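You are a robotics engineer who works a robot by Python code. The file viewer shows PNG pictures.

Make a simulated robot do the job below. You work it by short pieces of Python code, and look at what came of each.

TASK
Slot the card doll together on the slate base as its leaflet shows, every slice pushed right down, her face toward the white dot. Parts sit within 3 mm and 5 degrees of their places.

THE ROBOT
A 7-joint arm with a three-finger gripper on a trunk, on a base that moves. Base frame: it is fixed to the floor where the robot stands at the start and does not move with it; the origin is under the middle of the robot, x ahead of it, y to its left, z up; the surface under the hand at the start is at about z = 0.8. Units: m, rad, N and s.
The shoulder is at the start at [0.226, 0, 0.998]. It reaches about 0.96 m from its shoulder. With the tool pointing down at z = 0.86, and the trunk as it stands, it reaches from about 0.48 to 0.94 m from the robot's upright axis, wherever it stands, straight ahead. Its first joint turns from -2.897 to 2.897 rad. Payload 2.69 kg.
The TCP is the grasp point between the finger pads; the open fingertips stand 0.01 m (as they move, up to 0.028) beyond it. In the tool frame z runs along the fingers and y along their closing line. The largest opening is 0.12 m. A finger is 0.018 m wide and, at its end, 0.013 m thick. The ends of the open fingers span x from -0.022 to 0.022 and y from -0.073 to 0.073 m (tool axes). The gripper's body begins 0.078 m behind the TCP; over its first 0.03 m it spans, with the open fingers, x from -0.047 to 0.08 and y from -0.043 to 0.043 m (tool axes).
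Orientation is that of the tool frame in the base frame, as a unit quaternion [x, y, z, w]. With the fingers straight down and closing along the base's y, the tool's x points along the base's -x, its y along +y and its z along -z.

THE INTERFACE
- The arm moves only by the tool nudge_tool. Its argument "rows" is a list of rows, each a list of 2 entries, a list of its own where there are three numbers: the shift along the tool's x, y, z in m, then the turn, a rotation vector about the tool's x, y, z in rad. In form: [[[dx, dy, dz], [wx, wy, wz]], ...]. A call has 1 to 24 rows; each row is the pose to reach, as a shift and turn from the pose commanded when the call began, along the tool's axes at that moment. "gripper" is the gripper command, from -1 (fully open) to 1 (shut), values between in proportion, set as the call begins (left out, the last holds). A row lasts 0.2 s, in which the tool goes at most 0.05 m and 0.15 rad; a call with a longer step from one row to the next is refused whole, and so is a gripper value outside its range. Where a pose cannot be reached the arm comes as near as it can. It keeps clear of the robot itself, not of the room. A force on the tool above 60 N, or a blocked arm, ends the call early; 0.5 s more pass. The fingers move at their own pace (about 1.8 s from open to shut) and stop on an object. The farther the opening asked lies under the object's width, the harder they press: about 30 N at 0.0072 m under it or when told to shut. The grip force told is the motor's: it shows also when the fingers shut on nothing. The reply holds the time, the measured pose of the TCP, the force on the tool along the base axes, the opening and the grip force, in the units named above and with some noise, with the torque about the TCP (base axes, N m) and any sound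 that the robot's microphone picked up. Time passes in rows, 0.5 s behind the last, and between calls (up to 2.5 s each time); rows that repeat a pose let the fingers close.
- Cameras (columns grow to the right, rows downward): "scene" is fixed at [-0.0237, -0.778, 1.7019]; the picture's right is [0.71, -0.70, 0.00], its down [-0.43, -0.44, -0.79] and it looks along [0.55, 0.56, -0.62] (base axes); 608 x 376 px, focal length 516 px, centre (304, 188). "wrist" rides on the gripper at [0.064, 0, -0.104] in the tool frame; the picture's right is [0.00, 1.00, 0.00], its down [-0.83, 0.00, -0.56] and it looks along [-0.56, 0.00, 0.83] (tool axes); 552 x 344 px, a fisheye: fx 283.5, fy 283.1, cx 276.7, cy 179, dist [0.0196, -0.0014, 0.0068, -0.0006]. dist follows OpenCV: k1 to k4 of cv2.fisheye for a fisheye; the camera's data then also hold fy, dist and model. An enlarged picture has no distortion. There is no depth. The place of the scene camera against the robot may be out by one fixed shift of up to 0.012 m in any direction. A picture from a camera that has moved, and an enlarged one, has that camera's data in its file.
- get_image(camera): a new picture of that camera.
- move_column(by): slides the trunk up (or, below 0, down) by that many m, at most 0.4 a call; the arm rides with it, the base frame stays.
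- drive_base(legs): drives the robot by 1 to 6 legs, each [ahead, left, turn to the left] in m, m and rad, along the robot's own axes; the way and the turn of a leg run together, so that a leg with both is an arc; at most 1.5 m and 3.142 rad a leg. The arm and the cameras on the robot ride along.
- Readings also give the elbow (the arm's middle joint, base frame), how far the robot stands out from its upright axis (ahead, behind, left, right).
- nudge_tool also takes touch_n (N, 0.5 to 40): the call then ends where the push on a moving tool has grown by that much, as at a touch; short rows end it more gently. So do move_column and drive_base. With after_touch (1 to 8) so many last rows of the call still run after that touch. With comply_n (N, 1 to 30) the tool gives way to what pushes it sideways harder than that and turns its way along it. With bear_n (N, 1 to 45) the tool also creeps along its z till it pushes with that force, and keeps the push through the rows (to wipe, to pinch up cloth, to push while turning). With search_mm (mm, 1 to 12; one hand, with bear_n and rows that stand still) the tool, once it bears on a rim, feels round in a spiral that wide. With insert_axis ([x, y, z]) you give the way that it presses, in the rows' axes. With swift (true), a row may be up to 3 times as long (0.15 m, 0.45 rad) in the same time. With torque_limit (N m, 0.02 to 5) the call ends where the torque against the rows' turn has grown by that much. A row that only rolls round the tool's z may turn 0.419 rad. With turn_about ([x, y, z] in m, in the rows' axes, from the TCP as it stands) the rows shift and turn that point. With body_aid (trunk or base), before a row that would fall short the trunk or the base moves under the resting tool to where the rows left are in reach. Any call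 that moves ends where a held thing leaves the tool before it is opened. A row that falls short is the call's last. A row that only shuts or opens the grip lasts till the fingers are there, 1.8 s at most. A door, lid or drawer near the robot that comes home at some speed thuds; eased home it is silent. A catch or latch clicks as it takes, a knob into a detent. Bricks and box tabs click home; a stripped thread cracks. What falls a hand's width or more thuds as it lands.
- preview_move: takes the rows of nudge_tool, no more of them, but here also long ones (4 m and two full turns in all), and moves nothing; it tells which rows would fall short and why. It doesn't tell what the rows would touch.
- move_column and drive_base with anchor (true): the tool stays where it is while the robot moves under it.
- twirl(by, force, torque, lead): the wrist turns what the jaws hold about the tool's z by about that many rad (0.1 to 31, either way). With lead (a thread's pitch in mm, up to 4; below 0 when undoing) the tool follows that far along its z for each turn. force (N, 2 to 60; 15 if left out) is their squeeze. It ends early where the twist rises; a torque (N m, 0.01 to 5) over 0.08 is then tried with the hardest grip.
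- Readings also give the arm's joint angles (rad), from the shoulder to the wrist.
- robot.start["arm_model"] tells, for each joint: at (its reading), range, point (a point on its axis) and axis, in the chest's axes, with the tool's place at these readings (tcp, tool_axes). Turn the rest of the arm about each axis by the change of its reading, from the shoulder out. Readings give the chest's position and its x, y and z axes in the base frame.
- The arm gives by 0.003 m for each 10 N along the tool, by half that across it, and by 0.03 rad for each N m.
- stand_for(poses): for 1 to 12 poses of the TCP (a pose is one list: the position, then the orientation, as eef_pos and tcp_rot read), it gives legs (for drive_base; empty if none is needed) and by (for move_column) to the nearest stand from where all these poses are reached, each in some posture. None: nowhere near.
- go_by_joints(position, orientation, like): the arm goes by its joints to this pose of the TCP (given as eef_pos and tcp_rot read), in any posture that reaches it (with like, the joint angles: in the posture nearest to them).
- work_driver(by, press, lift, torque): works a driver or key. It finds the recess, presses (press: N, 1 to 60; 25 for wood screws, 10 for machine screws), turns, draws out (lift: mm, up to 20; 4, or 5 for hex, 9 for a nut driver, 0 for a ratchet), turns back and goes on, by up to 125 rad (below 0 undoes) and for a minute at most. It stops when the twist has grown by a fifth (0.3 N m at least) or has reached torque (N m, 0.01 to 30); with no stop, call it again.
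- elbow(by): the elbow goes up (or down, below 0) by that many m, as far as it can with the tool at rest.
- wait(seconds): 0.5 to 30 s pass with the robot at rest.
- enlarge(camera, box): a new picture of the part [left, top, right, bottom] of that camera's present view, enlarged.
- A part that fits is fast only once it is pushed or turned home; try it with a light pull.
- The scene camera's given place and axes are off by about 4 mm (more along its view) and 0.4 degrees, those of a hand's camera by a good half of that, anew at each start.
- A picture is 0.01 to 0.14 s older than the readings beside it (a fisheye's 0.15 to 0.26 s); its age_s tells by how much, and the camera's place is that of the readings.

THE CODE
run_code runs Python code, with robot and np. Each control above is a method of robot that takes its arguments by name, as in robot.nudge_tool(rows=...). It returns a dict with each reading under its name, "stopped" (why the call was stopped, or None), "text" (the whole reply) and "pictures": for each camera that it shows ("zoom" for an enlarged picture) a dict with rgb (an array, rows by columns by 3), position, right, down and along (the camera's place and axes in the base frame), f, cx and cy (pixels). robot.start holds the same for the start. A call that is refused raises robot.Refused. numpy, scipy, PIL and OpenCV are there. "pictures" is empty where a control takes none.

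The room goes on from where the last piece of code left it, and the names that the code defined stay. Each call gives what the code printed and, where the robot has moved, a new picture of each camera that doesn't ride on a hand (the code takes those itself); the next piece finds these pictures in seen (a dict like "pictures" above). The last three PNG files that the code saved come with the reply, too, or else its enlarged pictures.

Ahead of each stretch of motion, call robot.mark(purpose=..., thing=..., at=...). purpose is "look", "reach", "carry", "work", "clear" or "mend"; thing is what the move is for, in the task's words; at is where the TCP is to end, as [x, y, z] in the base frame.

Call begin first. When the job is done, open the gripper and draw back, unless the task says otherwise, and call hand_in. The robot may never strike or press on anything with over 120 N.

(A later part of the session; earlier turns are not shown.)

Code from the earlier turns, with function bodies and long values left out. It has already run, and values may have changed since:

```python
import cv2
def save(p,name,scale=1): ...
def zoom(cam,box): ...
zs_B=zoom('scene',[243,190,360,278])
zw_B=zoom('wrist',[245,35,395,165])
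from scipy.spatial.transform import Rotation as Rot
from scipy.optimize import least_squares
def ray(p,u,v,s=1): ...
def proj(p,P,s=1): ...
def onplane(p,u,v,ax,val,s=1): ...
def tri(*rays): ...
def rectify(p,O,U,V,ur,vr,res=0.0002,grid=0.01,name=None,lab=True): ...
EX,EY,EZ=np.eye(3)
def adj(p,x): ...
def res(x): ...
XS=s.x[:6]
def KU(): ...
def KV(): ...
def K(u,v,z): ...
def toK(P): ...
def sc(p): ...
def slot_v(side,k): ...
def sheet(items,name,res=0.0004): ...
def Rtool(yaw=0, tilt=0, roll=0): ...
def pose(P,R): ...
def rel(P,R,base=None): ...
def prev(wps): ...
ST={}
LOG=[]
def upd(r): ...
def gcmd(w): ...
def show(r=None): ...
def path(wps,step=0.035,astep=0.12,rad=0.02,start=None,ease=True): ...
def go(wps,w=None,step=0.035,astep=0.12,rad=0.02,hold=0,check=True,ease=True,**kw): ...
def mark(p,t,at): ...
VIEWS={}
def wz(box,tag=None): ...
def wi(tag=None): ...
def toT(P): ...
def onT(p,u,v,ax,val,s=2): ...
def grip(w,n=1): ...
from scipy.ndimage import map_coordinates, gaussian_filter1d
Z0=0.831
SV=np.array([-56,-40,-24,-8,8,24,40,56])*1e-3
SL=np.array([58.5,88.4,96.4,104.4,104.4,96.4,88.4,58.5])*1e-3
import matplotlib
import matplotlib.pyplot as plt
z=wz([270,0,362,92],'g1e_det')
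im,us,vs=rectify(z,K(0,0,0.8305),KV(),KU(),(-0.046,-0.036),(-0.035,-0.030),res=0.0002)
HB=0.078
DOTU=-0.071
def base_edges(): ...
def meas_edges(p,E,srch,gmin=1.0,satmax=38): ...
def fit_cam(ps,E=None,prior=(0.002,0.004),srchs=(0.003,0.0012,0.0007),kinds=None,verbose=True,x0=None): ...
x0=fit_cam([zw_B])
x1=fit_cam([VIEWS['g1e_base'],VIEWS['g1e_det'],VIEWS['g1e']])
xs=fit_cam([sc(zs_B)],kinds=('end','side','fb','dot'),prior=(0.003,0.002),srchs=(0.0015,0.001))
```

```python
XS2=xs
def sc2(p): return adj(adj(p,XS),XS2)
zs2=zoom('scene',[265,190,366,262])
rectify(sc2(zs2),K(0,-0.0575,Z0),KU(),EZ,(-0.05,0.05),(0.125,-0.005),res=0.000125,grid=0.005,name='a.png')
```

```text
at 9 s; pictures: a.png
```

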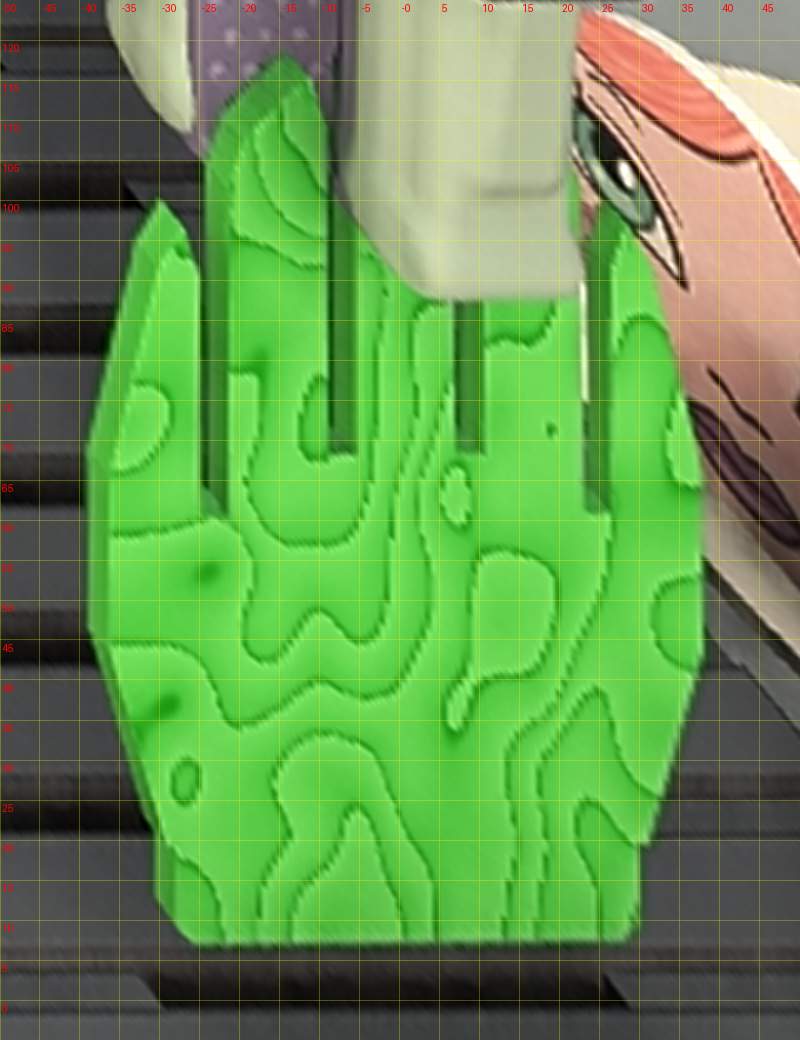

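```python
def colmask(rgb,col):
    h=cv2.cvtColor(rgb,cv2.COLOR_RGB2HSV); H=h[...,0].astype(float)*2; S=h[...,1].astype(float)
    c={'green':115,'teal':175,'blue':220,'purple':280,'yellow':54,'orange':27,'red':0,'pink':335}[col]
    d=np.abs((H-c+180)%360-180)
    return (d<20)*S
def edge_lr(p,row,c0,col,hw=25):
    rgb=p['rgb'][row-1:row+2].astype(float).mean(0)
    seg=rgb[c0-hw:c0+hw+1]; ref=np.median(rgb[c0-2:c0+3],0); ref=ref/np.linalg.norm(ref); ch=ref-ref.mean(); ch/=np.linalg.norm(ch)
    s=seg@ch; top=np.median(s[hw-2:hw+3]); out=[]
    for dr in(-1,1):
        i=hw
        while 0<i<2*hw and s[i]>0.75*top: i+=dr
        j=min(max(i+4*dr,0),2*hw); th=(top+s[j])/2; i=hw
        while 0<i<2*hw and s[i]>th: i+=dr
        out.append(c0-hw+i-dr*(th-s[i])/(s[i-dr]-s[i])+0.5)
    return out
q=adj(VIEWS['g1e'],x1); print('cam',toK(q['position'])*1000)
for row,zz in((204,0.876),(216,0.893),(305,0.924),(436,0.944)):
    l,r_=edge_lr(q,row,253,'green'); A=toK(onplane(q,l,row+.5,2,zz))*1000; B=toK(onplane(q,r_,row+.5,2,zz))*1000
    print(row,round(l,1),round(r_,1),A.round(2),B.round(2),((A+B)/2)[1].round(2))
```

```text
cam [ -62.3479  -53.3837 1062.8482]
204 247.8 262.2 [-36.39 -57.7  876.  ] [-36.42 -54.52 876.  ] -56.11
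216 246.5 262.3 [-36.54 -57.58 893.  ] [-36.56 -54.37 893.  ] -55.97
305 243.6 261.9 [-26.87 -57.4  924.  ] [-26.9  -54.18 924.  ] -55.79
436 242.2 260.5 [-10.77 -57.22 944.  ] [-10.8  -54.16 944.  ] -55.69
at 9 s; pictures: none, as the robot has not moved
```

```python
P0=ST['P'].copy(); R0=ST['R'].copy()
tgt=P0-0.0006*KU()+0.0003*KV()
mark('carry','green slice',tgt-0.0195*EZ)
r=go([(tgt-0.004*EZ,R0,0.002),(tgt-0.0215*EZ,R0)],step=0.003,touch_n=8,hold=1)
print((ST['P']-P0)*1000)
zs=zoom('scene',[265,200,366,272]); save(zs,'a.png',2)
```

```text
t 10.9 K [  1.5 -52.7 950.5] F [-0.1, -0.6, 1.1] T [0.04, 0.03, -0.03] w 0.0028 gf 27.2 stop stopped in row 6: the force on the tool changed by as much as was asked; the commanded pose now lies on the row's line, as far along as the tool got
    ["joints allow a turn about the tool's z of: [1.222, -4.887]", "stopped in row 6: the force on the tool changed by as much as was asked; the commanded pose now lies on the row's line, as far along as the tool got"]
   err mm [ 0.5 -0.1 13.3] rot mrad [-2. -0. -0.] rows 10 q [-0.665, 1.841, 1.232, 1.977, 1.183, 1.756, 1.726] elbow [0.514, 0.1869, 1.1041]
[-0.1  0.2 -8.2]
at 11 s; pictures: scene, a.png
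```

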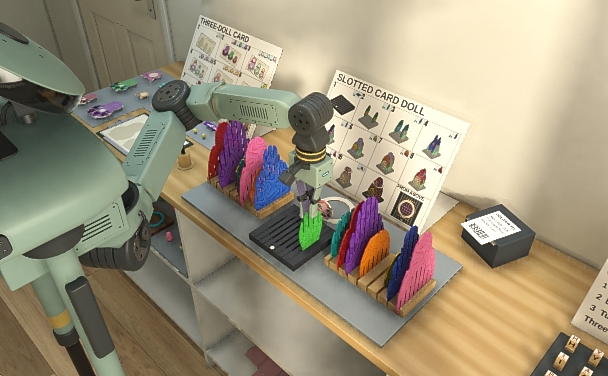

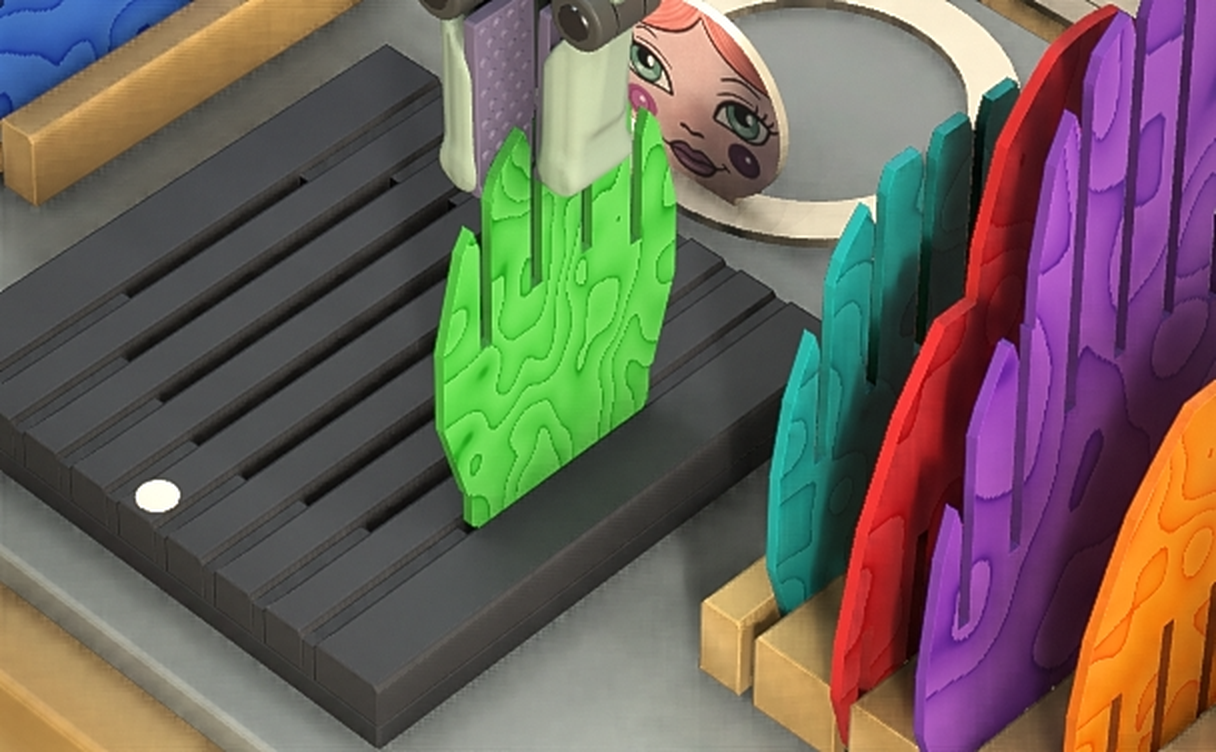

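```python
zs=zoom('scene',[270,215,371,277])
rectify(sc2(zs),K(0,-0.0575,Z0),KU(),EZ,(-0.05,0.05),(0.04,-0.012),res=0.0001,grid=0.005,name='a.png')
za=wz([240,0,440,175],'g1f_base'); zb=wz([195,0,365,170],'g1f')
x2=fit_cam([za,zb]); q=adj(zb,x2); print('cam',toK(q['position'])*1000)
for row,zz in((204,0.868),(216,0.885),(305,0.916),(436,0.936)):
    l,r_=edge_lr(q,row,253,'green'); A=toK(onplane(q,l,row+.5,2,zz))*1000; B=toK(onplane(q,r_,row+.5,2,zz))*1000
    print(row,round(l,1),round(r_,1),A.round(2),B.round(2),((A+B)/2)[1].round(2))
save(zb,'b.png',2)
```

```text
fit [ 1.6  -0.94  1.13 -2.31 -0.42  0.12] {np.str_('side'): (45, 0.19, 0.6), np.str_('fb'): (17, -0.02, 0.03), np.str_('dot'): (21, 0.07, 0.07), np.str_('ch'): (201, -0.0, 0.06), np.str_('end'): (17, -0.04, 0.04)}
cam [ -62.8846  -54.7423 1054.7335]
204 248.0 262.0 [-36.49 -59.15 868.  ] [-36.52 -56.05 868.  ] -57.6
216 246.7 262.4 [-36.68 -59.02 885.  ] [-36.71 -55.82 885.  ] -57.42
305 243.6 262.1 [-27.09 -58.84 916.  ] [-27.12 -55.58 916.  ] -57.21
436 242.3 260.5 [-11.03 -58.61 936.  ] [-11.06 -55.57 936.  ] -57.09
at 11 s; pictures: a.png, b.png
```

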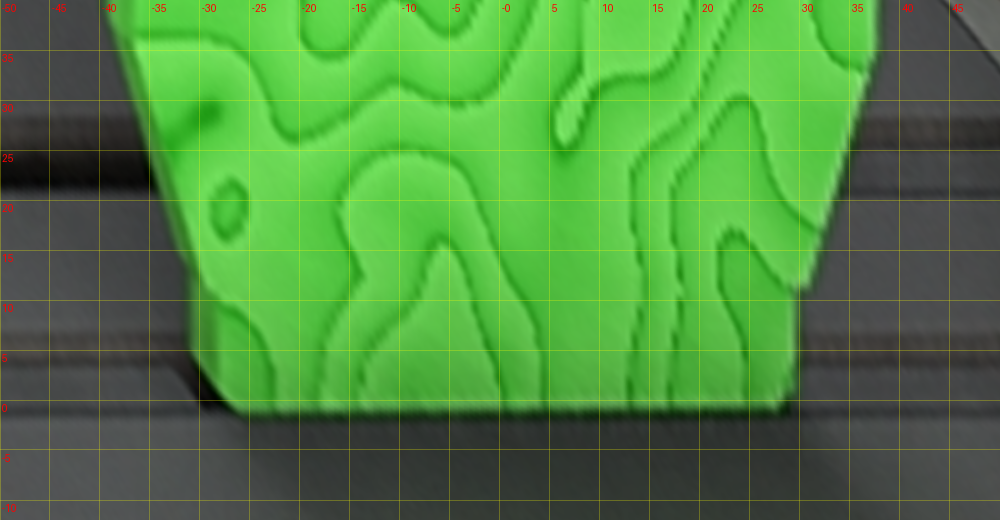

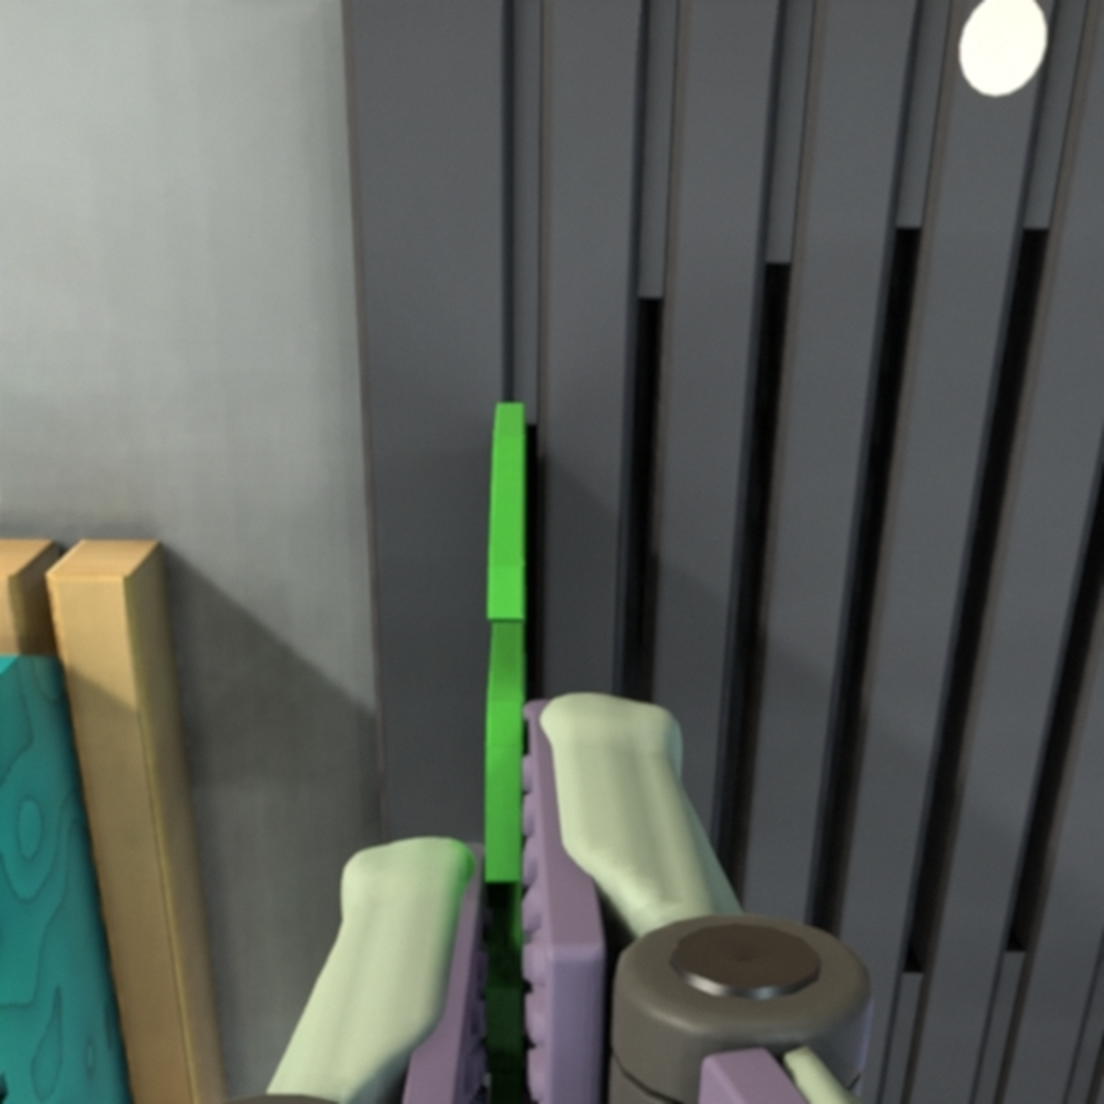

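```python
r=robot.wait(seconds=0.5); upd(r); show(r)
zs=zoom('scene',[270,215,371,277])
rectify(sc2(zs),K(0,-0.0575,Z0),KU(),EZ,(-0.05,0.05),(0.04,-0.012),res=0.0001,grid=0.005,name='a.png')
za=wz([240,0,440,175],'g1g_base'); zb=wz([195,0,365,170],'g1g')
x2=fit_cam([za,zb]); q=adj(zb,x2); print('cam',toK(q['position'])*1000, q['right'],q['along'],zb['age_s'],zs['age_s'])
for row,zz in((204,0.868),(216,0.885),(305,0.916),(436,0.936)):
    l,r_=edge_lr(q,row,253,'green'); A=toK(onplane(q,l,row+.5,2,zz))*1000; B=toK(onplane(q,r_,row+.5,2,zz))*1000
    print(row,round(l,1),round(r_,1),A.round(2),B.round(2),((A+B)/2)[1].round(2))
for l in LOG[-4:]: print(l['eef_pos'],l['tcp_rot'],l['joint angles'],l['robot x, y, heading'],l['chest position'])
```

```text
t 11.5 K [  1.6 -52.7 950.5] F [0.3, 0.3, 0.0] T [-0.01, 0.05, -0.02] w 0.0028 gf 27.4 stop None
    ['mean force: [0.03, -0.29, 0.55]']
fit [ 1.2  -0.58  1.13 -2.87 -0.53  0.07] {np.str_('side'): (47, 0.41, 0.41), np.str_('fb'): (18, -0.01, 0.03), np.str_('dot'): (21, 0.07, 0.07), np.str_('ch'): (205, -0.0, 0.06), np.str_('end'): (17, -0.04, 0.04)}
cam [ -63.0837  -54.3802 1054.8256] [-0.0231  0.9997 -0.0059] [ 0.5575  0.008  -0.8301] 0.229 0.072
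204 247.7 261.8 [-36.77 -58.95 868.  ] [-36.8  -55.84 868.  ] -57.39
216 246.4 262.2 [-36.95 -58.81 885.  ] [-36.98 -55.6  885.  ] -57.2
305 243.6 262.0 [-27.33 -58.56 916.  ] [-27.37 -55.31 916.  ] -56.94
436 242.3 260.5 [-11.25 -58.31 936.  ] [-11.29 -55.27 936.  ] -56.79
[0.6632, -0.3362, 0.9314] [-0.005, 1.0, 0.0, -0.001] [-0.126, 1.84, 1.422, 1.494, 1.307, 1.731, 1.723] [-0.0006, 0.002, 0.001] [0.1261, 0.0001, 0.998]
[0.6102, -0.1544, 0.9587] [-0.009, 1.0, -0.001, 0.0] [-0.661, 1.852, 1.222, 1.965, 1.171, 1.766, 1.731] [-0.0006, 0.002, 0.001] [0.1261, 0.0, 0.9975]
[0.6101, -0.1542, 0.9505] [-0.009, 1.0, -0.002, 0.0] [-0.665, 1.841, 1.232, 1.977, 1.183, 1.756, 1.726] [-0.0006, 0.002, 0.001] [0.1254, -0.0009, 0.9968]
[0.6102, -0.1542, 0.9505] [-0.009, 1.0, -0.002, 0.0] [-0.665, 1.841, 1.232, 1.977, 1.183, 1.756, 1.726] [-0.0006, 0.002, 0.001] [0.1255, -0.0009, 0.9969]
at 11 s; pictures: scene, a.png
```

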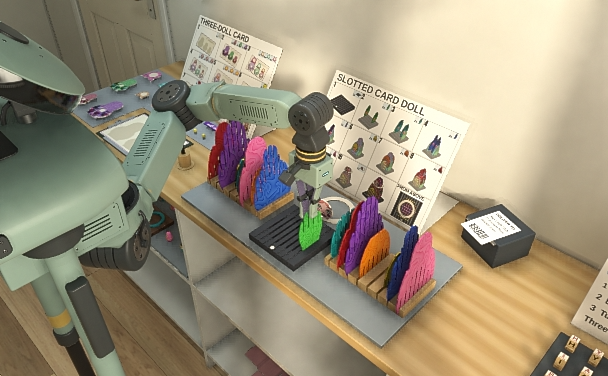

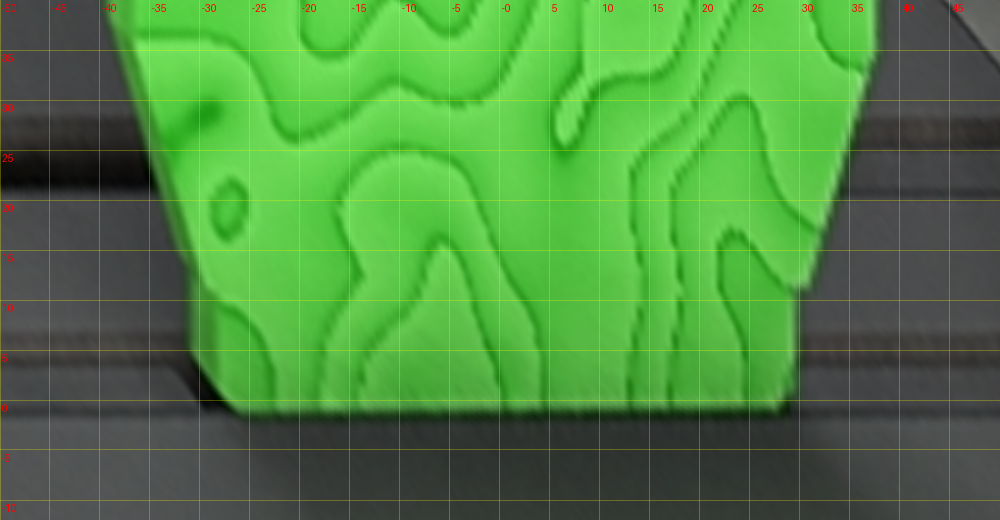

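```python
zc=wz([228,25,320,117],'g1g_det'); save(zc,'a.png',2)
zs=zoom('scene',[290,232,330,257]); save(zs,'b.png',2); print(zs['f'])
```

```text
7768.5
at 11 s; pictures: a.png, b.png
```

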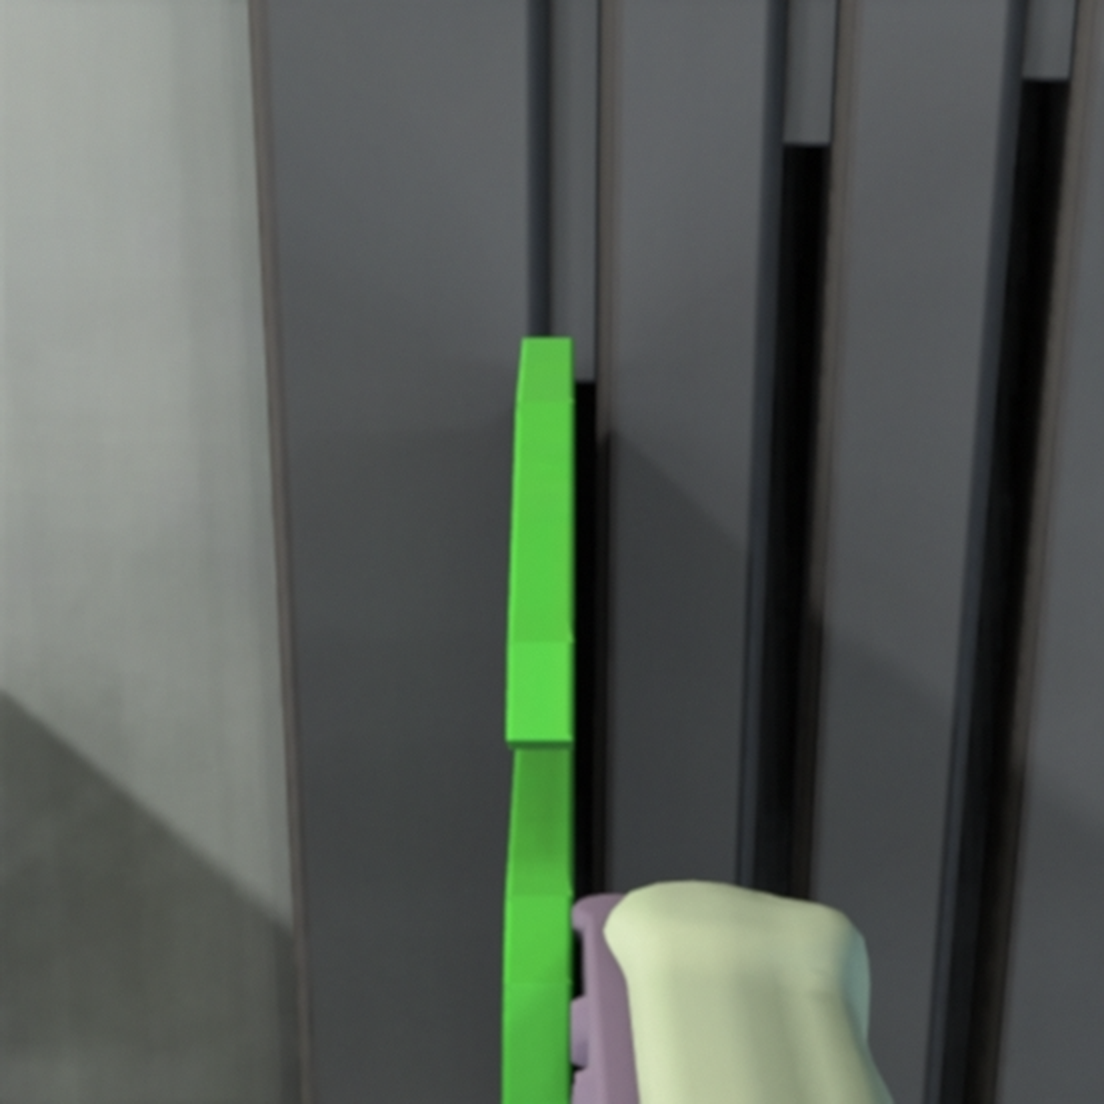

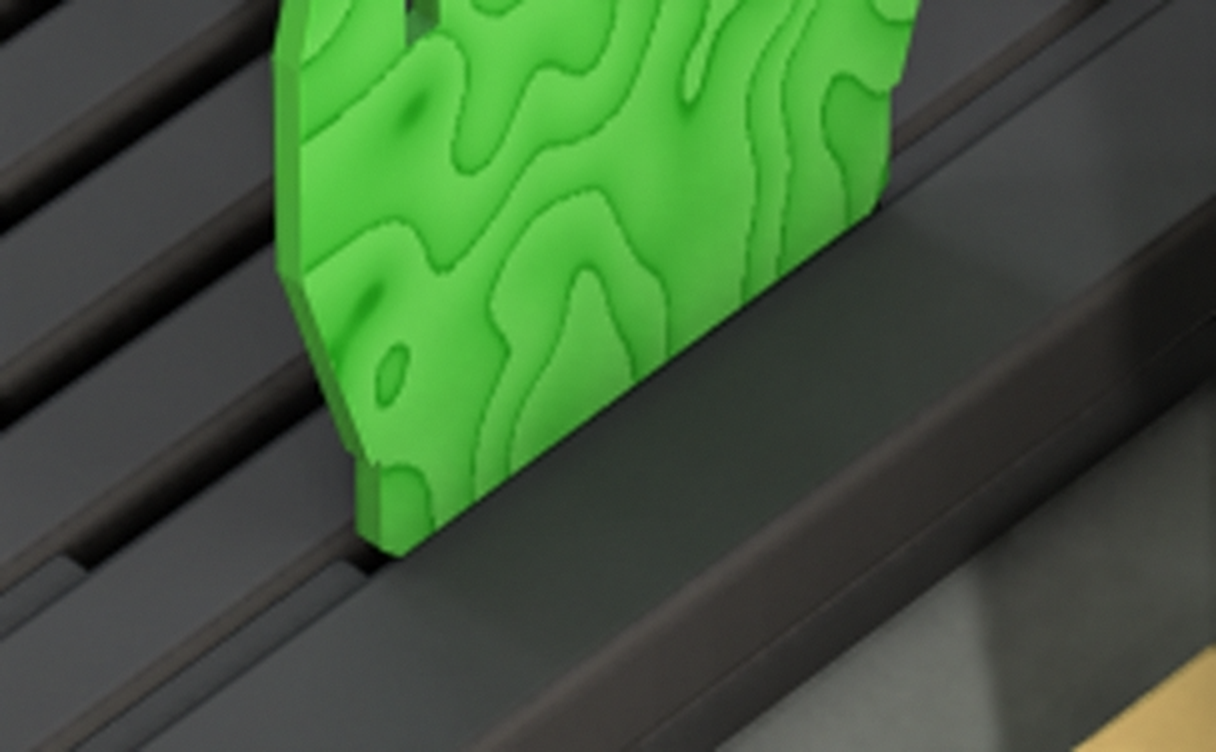

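```python
P0=ST['P'].copy(); R0=ST['R'].copy()
tgt=P0+0.0002*KU()+0.0015*KV()
mark('carry','green slice',tgt-0.012*EZ)
r=go([(tgt+0.0003*EZ,R0,0.0003),(tgt-0.016*EZ,R0)],step=0.002,touch_n=10,hold=1)
print((ST['P']-P0)*1000, r['chest position'])
zs=zoom('scene',[270,215,371,277])
rectify(sc2(zs),K(0,-0.0575,Z0),KU(),EZ,(-0.05,0.05),(0.04,-0.012),res=0.0001,grid=0.005,name='a.png')
```

```text
t 14.2 K [  0.9 -51.2 938.6] F [-0.2, -0.6, 0.8] T [-0.02, -0.02, -0.01] w 0.0028 gf 27.6 stop stopped in row 11: the force on the tool changed by as much as was asked; the commanded pose now lies on the row's line, as far along as the tool got
    ["joints allow a turn about the tool's z of: [1.222, -4.887]", "stopped in row 11: the force on the tool changed by as much as was asked; the commanded pose now lies on the row's line, as far along as the tool got"]
   err mm [-1.  -0.   4.1] rot mrad [ 0. -2.  0.] rows 11 q [-0.674, 1.826, 1.25, 1.998, 1.203, 1.742, 1.724] elbow [0.5166, 0.1891, 1.1011]
[ -0.8   1.5 -11.9] [0.1254, -0.0009, 0.9968]
at 14 s; pictures: scene, a.png
```

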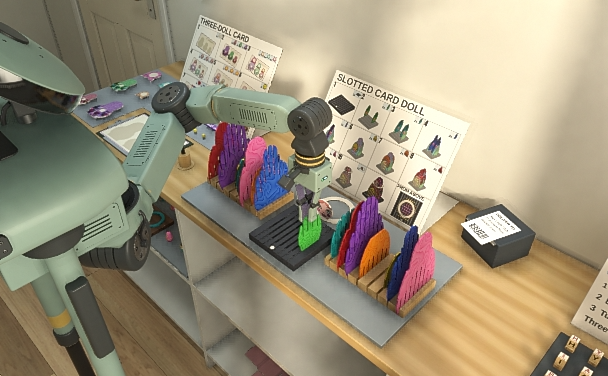

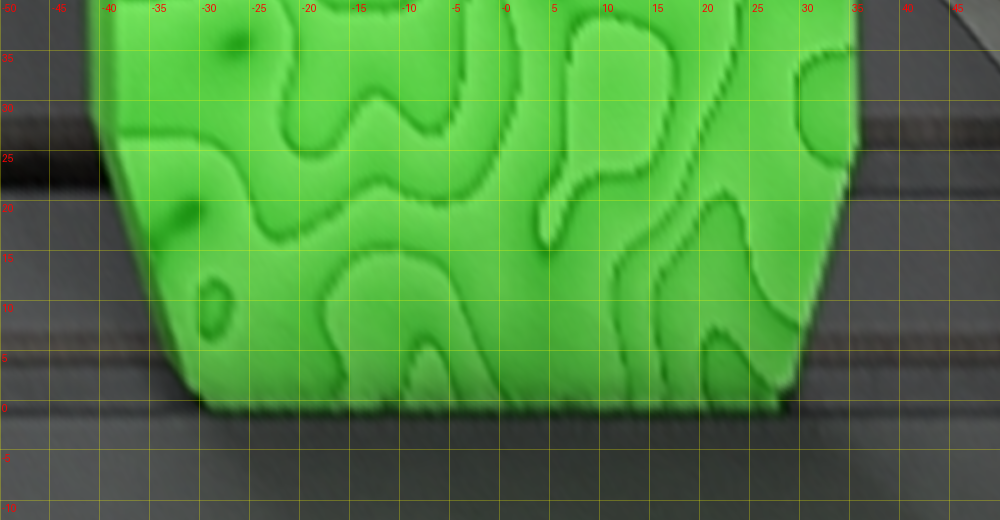

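```python
P0=ST['P'].copy(); R0=ST['R'].copy()
mark('work','green slice',P0-0.001*EZ)
r=go([(P0-0.010*EZ,R0)],step=0.0025,touch_n=22,hold=1)
print((ST['P']-P0)*1000, r['chest position'])
zs=zoom('scene',[270,215,371,277])
rectify(sc2(zs),K(0,-0.0575,Z0),KU(),EZ,(-0.05,0.05),(0.04,-0.012),res=0.0001,grid=0.005,name='a.png')
za=wz([240,0,440,175],'g1h_base'); zb=wz([195,0,365,170],'g1h')
x2=fit_cam([za,zb]); q=adj(zb,x2); print('cam',toK(q['position'])*1000, q['right'],q['along'],zb['age_s'],zs['age_s'])
for row,zz in((204,0.856),(216,0.873),(305,0.904),(436,0.924)):
    l,r_=edge_lr(q,row,253,'green'); A=toK(onplane(q,l,row+.5,2,zz))*1000; B=toK(onplane(q,r_,row+.5,2,zz))*1000
    print(row,round(l,1),round(r_,1),A.round(2),B.round(2),((A+B)/2)[1].round(2))
```

```text
t 16.2 K [  2.3 -51.6 936.6] F [-1.1, -0.2, 3.8] T [-0.02, -0.05, -0.03] w 0.0028 gf 27.0 stop stopped in row 7: the force on the tool changed by as much as was asked; the commanded pose now lies on the row's line, as far along as the tool got
    ["joints allow a turn about the tool's z of: [1.222, -4.887]", "stopped in row 7: the force on the tool changed by as much as was asked; the commanded pose now lies on the row's line, as far along as the tool got"]
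   err mm [ 1.4 -0.4  8. ] rot mrad [-0. -0.  0.] rows 7 q [-0.67, 1.826, 1.251, 1.995, 1.204, 1.742, 1.724] elbow [0.5188, 0.1896, 1.0989]
[ 1.4 -0.4 -2. ] [0.1253, -0.0008, 0.9967]
fit [ 0.61 -1.23  1.25 -3.13  3.67  1.16] {np.str_('side'): (39, 0.21, 0.28), np.str_('fb'): (15, 0.02, 0.03), np.str_('dot'): (19, 0.07, 0.07), np.str_('ch'): (191, 0.0, 0.06), np.str_('end'): (21, -0.05, 0.06)}
cam [ -62.1501  -53.0481 1042.753 ] [-0.023   0.9997 -0.0061] [ 0.5574  0.0077 -0.8303] 0.245 0.088
204 247.0 261.8 [-35.9  -57.82 856.  ] [-35.93 -54.56 856.  ] -56.19
216 245.9 262.0 [-36.07 -57.63 873.  ] [-36.1  -54.36 873.  ] -56.0
305 243.5 261.9 [-26.46 -57.29 904.  ] [-26.49 -54.05 904.  ] -55.67
436 242.2 260.5 [-10.39 -57.03 924.  ] [-10.42 -53.98 924.  ] -55.5
at 16 s; pictures: scene, a.png
```

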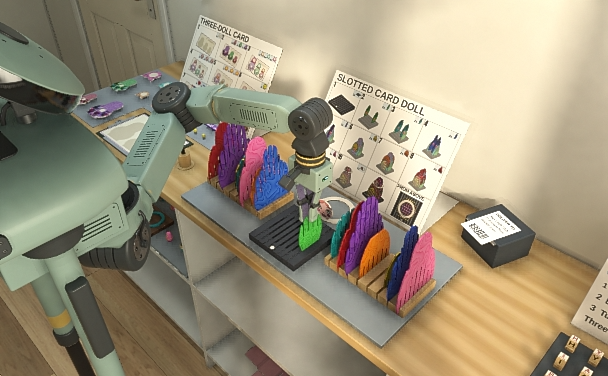

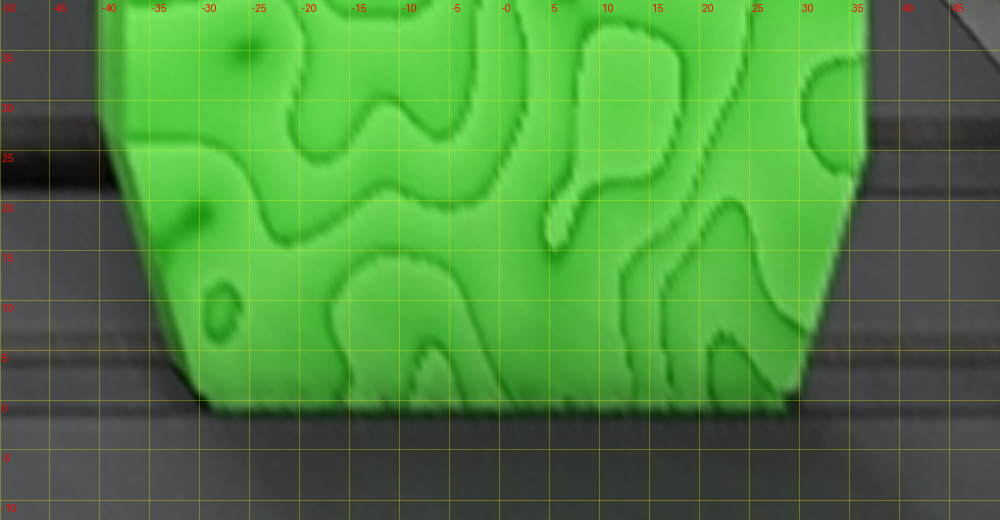

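```python
P0=ST['P'].copy(); R0=ST['R'].copy()
mark('work','green slice',P0+0.003*EZ)
r=go([(P0+0.0035*EZ,R0)],step=0.002,hold=3)
print((ST['P']-P0)*1000, r['chest position'])
zs=zoom('scene',[270,215,371,277])
rectify(sc2(zs),K(0,-0.0575,Z0),KU(),EZ,(-0.05,0.05),(0.04,-0.012),res=0.0001,grid=0.005,name='a.png')
za=wz([240,0,440,175],'g1i_base'); zb=wz([195,0,365,170],'g1i')
x2=fit_cam([za,zb]); q=adj(zb,x2); print('cam',toK(q['position'])*1000, q['right'],q['along'],zb['age_s'],zs['age_s'])
```

```text
t 17.4 K [  1.7 -52.7 941.3] F [0.2, -0.1, -0.6] T [-0.02, 0.01, -0.01] w 0.0028 gf 26.8 stop None
    ['mean force: [0.22, 0.24, 0.11]', "joints allow a turn about the tool's z of: [1.222, -4.887]"]
   err mm [-0.5 -1.1  1.2] rot mrad [-0.  2. -0.] rows 6 q [-0.67, 1.827, 1.246, 1.991, 1.201, 1.745, 1.726] elbow [0.5172, 0.1871, 1.0989]
[-0.5 -1.1  4.7] [0.1255, -0.0009, 0.9969]
fit [-0.95 -0.85  0.49 -2.14 -0.55  1.39] {np.str_('side'): (41, 0.23, 0.3), np.str_('fb'): (16, -0.0, 0.02), np.str_('dot'): (19, 0.07, 0.07), np.str_('ch'): (192, 0.0, 0.06), np.str_('end'): (18, -0.04, 0.05)}
cam [ -62.4144  -52.8667 1044.9949] [-0.023   0.9998 -0.0062] [ 0.5576  0.0077 -0.83  ] 0.223 0.066
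at 17 s; pictures: scene, a.png
```

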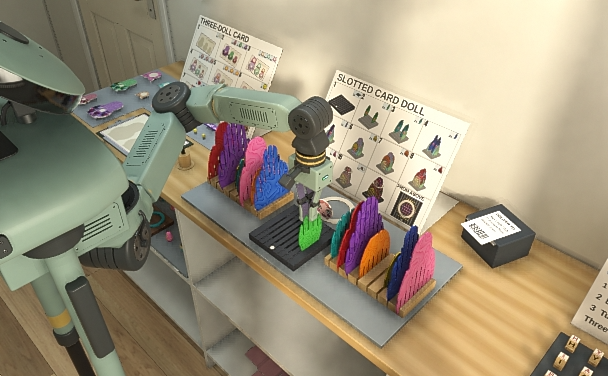

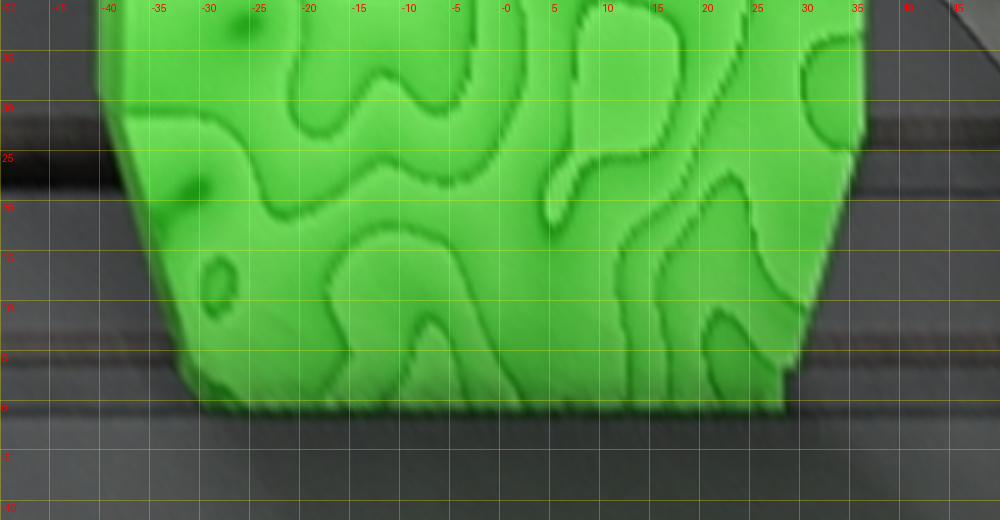

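```python
def camR(q): 
    M=np.stack([q['right'],q['down'],q['along']],1); U,_,Vt=np.linalg.svd(M); return U@Vt
q=adj(VIEWS['g1e'],x1)
Rt=Rot.from_rotvec(-0.006*KU()+0.002*EZ).as_matrix()@Rtool()
RCT=Rt.T@camR(q); CC=np.array([0.064,0.0017,-0.104])
print(RCT)
OFF=np.array([0,-0.0028,0.0])
def tool_from_cam(q):
    R=camR(q)@RCT.T; return q['position']-R@CC,R
def rerr(R,Rref): return (np.array([KU(),KV(),EZ])@Rot.from_matrix(R@Rref.T).as_rotvec()*1000).round(1)
for tag,x in (('g1e',x1),('g1i',x2)):
    P,R=tool_from_cam(adj(VIEWS[tag],x)); print(tag,(toK(P)*1000).round(1),rerr(R,Rtool()),(toK(VIEWS[tag]['tP'])*1000).round(1),rerr(VIEWS[tag]['tR'],Rtool()))
P,R=tool_from_cam(adj(zw_B,x0)); print((toK(P)*1000).round(1),rerr(R,Rtool()),(toK(zw_B['tP'])*1000).round(1),rerr(zw_B['tR'],Rtool()))
EST={}
EST['P'],EST['R']=tool_from_cam(adj(VIEWS['g1i'],x2))
def show(r=None):
    r=r or ST['r']
    extra=[l for l in r['text'].split('\n') if not any(l.startswith(k) for k in('time_s','eef_pos','tcp_rot','force:','torque:','gripper_width','grip_force','joint angles','elbow','trunk','robot x','stands','chest','joints allow','stopped in'))]
    print('t',r['time_s'],'K',(toK(np.array(r['eef_pos'])+OFF)*1000).round(1),'F',r['force'],'T',r['torque'],'w',r['gripper_width'],'gf',r['grip_force'],'STOP '+r['stopped'][:70] if r['stopped'] else '',extra)
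def rows_for(wps,step=0.035,astep=0.12,rad=0.02,hold=0,ease=True):
    ps=path(wps,step,astep,rad,start=(EST['P'],EST['R']),ease=ease); ps+=[ps[-1]]*hold
    return ps,[rel(P,R,EST) for P,R in ps]
def pv(wps,**k):
    rows=[rel(w[0],w[1],EST) for w in wps]; return robot.preview_move(rows=rows)['text'].split('\n')[0]
def go(wps,w=None,step=0.035,astep=0.12,rad=0.02,hold=0,check=True,ease=True,**kw):
    ps,rows=rows_for(wps,step,astep,rad,hold,ease)
    assert len(ps)<=24,len(ps)
    if check:
        t=robot.preview_move(rows=rows)['text']
        if not t.startswith('every'): raise RuntimeError(t)
    if w is not None: kw['gripper']=gcmd(w)
    r=robot.nudge_tool(rows=rows,**kw); upd(r); show(r)
    print('   err',((toK(ST['P']+OFF)-toK(ps[-1][0]))*1000).round(1),rerr(ST['R'],ps[-1][1]),'rows',len(rows),'q',r['joint angles'],'elb',r['elbow'],'ch',r['chest position'])
    if r['stopped']:
        a=ps[-1][0]; d=a-(ps[0][0] if len(ps)>1+hold else EST['P']); m=ST['P']+OFF
        pp=np.array([EST['P']]+[p[0] for p in ps]); dense=np.concatenate([np.linspace(pp[i],pp[i+1],20) for i in range(len(pp)-1)])
        j=np.argmin(np.linalg.norm(dense-m,axis=1)); EST['P']=dense[j]; EST['R']=ps[min(j//20,len(ps)-1)][1]
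    else: EST['P'],EST['R']=ps[-1][0].copy(),ps[-1][1].copy()
    return r
TH=0.65; Rg=Rtool(0,TH); zt=Rg[:,2]
tip=K(0.05-0.020,0.293,0.811+0.084); G=tip-0.028*zt; print('G',toK(G))
for zz in (0.03,0.06,0.10):
    print(zz,pv([(K(0,-0.056,0.99),Rtool()),(K(-0.04,0.1,1.02),Rtool(0,0.3)),(G-0.085*zt,Rg),(G,Rg),(G-0.115*KU()+zz*EZ,Rg),(G-0.115*KU()+zz*EZ-0.1*KV(),Rg),(G-0.115*KU()+zz*EZ-0.19*KV(),Rg),(G-0.05*KU()+0.028*EZ-0.237*KV(),Rg),(G-0.05*KU()+0.008*EZ-0.237*KV(),Rg)]))
```

```text
[[ 0.0058 -0.8311 -0.556 ]
 [ 1.      0.004   0.0045]
 [-0.0015 -0.5561  0.8311]]
g1e [  1.7 -55.6 958.9] [-6.  0.  2.] [  1.6 -52.9 958.7] [-2.   0.   3.7]
g1i [  1.8 -55.2 941.1] [-7.7 -2.   2.9] [  1.7 -52.7 941.3] [-4.   0.   3.7]
[ -56.2  -58.9 1088.2] [  0.5   1.4 -15.7] [ -57.1  -54.5 1087.7] [  2.   -0.  -14.3]
G [0.0131 0.293  0.9173]
0.03 would fall short: row 6, 7, 8, 9 (row 6: joint 4 at its end (1 is at the shoulder); short by 0.101 m and 0.0 rad; the last pose is in reach with the trunk moved by -0.1 m; with body_aid the robot looks for a place from which the rows are in reach)
0.06 would fall short: row 6, 7, 8, 9 (row 6: joint 4 at its end (1 is at the shoulder); short by 0.076 m and 0.0 rad; the last pose is in reach with the trunk moved by -0.1 m; with body_aid the robot looks for a place from which the rows are in reach)
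0.1 would fall short: row 6, 7, 8, 9 (row 6: joint 4 at its end (1 is at the shoulder); short by 0.022 m and 0.0 rad; the last pose is in reach with the trunk moved by -0.1 m; with body_aid the robot looks for a place from which the rows are in reach)
at 17 s; pictures: scene
```

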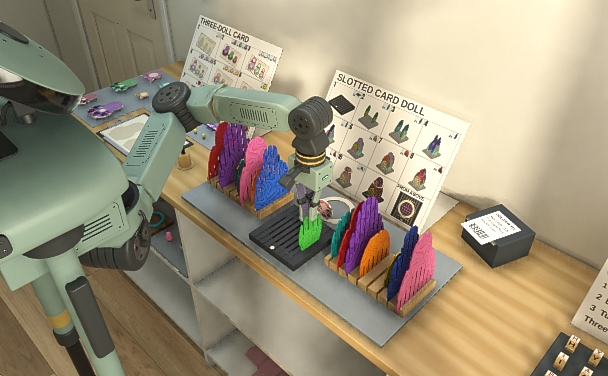

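```python
for TH in (0.55,0.6,0.65):
  Rg=Rtool(0,TH); zt=Rg[:,2]
  tip=K(0.05-0.020,0.293,0.811+0.084); G=tip-0.028*zt
  for back,zz in ((0.095,0.14),(0.085,0.18),(0.115,0.09)):
    A=G-back*KU()+zz*EZ
    print(TH,back,zz,pv([(K(0,-0.056,0.99),Rtool()),(K(-0.04,0.1,1.02),Rtool(0,0.3)),(G-0.085*zt,Rg),(G,Rg),(A,Rg),(A-0.1*KV(),Rg),(A-0.19*KV(),Rg),(G-0.05*KU()+0.1*EZ-0.237*KV(),Rg),(G-0.05*KU()+0.028*EZ-0.237*KV(),Rg),(G-0.05*KU()+0.004*EZ-0.237*KV(),Rg)])[:150])
```

```text
0.55 0.095 0.14 would fall short: row 10 (row 10: joint 4 at its end (1 is at the shoulder); short by 0.021 m and 0.0 rad; the last pose is in reach with the trunk mo
0.55 0.085 0.18 would fall short: row 10 (row 10: joint 4 at its end (1 is at the shoulder); short by 0.021 m and 0.0 rad; the last pose is in reach with the trunk mo
0.55 0.115 0.09 would fall short: row 7, 10 (row 7: joint 4 at its end (1 is at the shoulder); short by 0.057 m and 0.0 rad; the last pose is in reach with the trunk 
0.6 0.095 0.14 would fall short: row 9, 10 (row 9: joint 4 at its end (1 is at the shoulder); short by 0.022 m and 0.0 rad; the last pose is in reach with the trunk 
0.6 0.085 0.18 would fall short: row 9, 10 (row 9: joint 4 at its end (1 is at the shoulder); short by 0.02 m and 0.0 rad; the last pose is in reach with the trunk m
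0.6 0.115 0.09 would fall short: row 6, 7, 8, 9, 10 (row 6: joint 4 at its end (1 is at the shoulder); short by 0.01 m and 0.0 rad; the last pose is in reach with th
0.65 0.095 0.14 would fall short: row 9, 10 (row 9: joint 4 at its end (1 is at the shoulder); short by 0.041 m and 0.0 rad; the last pose is in reach with the trunk 
0.65 0.085 0.18 would fall short: row 9, 10 (row 9: joint 4 at its end (1 is at the shoulder); short by 0.041 m and 0.0 rad; the last pose is in reach with the trunk 
0.65 0.115 0.09 would fall short: row 6, 7, 8, 9, 10 (row 6: joint 4 at its end (1 is at the shoulder); short by 0.034 m and 0.0 rad; the last pose is in reach with t
at 17 s; pictures: scene
```

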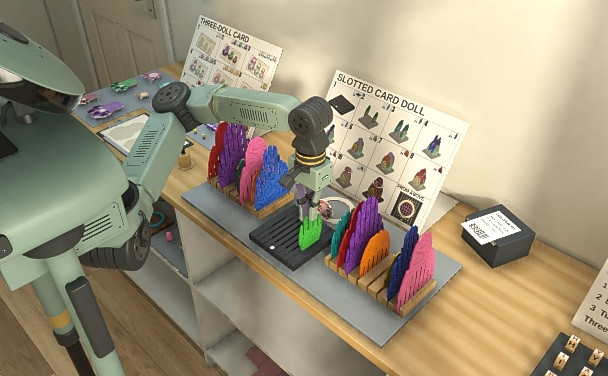

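```python
mark('work','green slice',K(0.0016,-0.056,0.9388))
go([(K(0.0016,-0.056,0.9375),Rtool())],step=0.002,hold=1)
mark('clear','green slice',K(0.0016,-0.056,0.98))
grip(0.013)
TH=0.62; Rg=Rtool(0,TH); zt=Rg[:,2]
tip=K(0.05-0.020,0.293,0.811+0.084); G=tip-0.028*zt
mark('reach','green slice',G)
go([(K(0.0016,-0.056,1.0),Rtool(),0.02),(K(-0.04,0.07,1.02),Rtool(0,0.25),0.05),(K(-0.045,0.22,1.005),Rtool(0,0.55),0.04),(G-0.085*zt,Rg)],step=0.033,hold=2)
p=wi('g2a'); save(p,'a.png',2)
z=wz([200,10,360,170],'g2a_z'); save(z,'b.png',2)
z=zoom('scene',[170,90,330,270]); save(z,'c.png',2)
```

```text
t 18.3 K [  1.  -55.6 938.4] F [-0.2, 0.4, 1.2] T [0.02, -0.03, 0.02] w 0.0028 gf 27.1  []
   err [-0.6  0.4  0.9] [-4.  -2.   3.7] rows 4 q [-0.67, 1.824, 1.251, 1.997, 1.204, 1.742, 1.724] elb [0.5204, 0.1878, 1.0991] ch [0.1254, -0.0009, 0.9969]
t 19.1 K [  2.6 -54.9 937.2] F [-0.6, 1.2, -0.4] T [0.04, 0.0, -0.01] w 0.0129 gf 0.0  ['mean force: [-0.15, -0.32, 0.79]']
t 22.6 K [-34.6 293.5 987. ] F [0.1, 0.4, -0.5] T [-0.01, 0.04, 0.01] w 0.0129 gf 0.0  ['mean force: [0.12, 0.66, 0.04]']
   err [1.1 0.5 0. ] [ 2.1 -0.1 -1. ] rows 16 q [-1.752, 1.442, 0.869, 2.368, 1.51, 1.644, 2.553] elb [0.1851, 0.3582, 0.9719] ch [0.1257, 0.0009, 0.9972]
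at 23 s; pictures: scene, a.png, b.png, c.png
```

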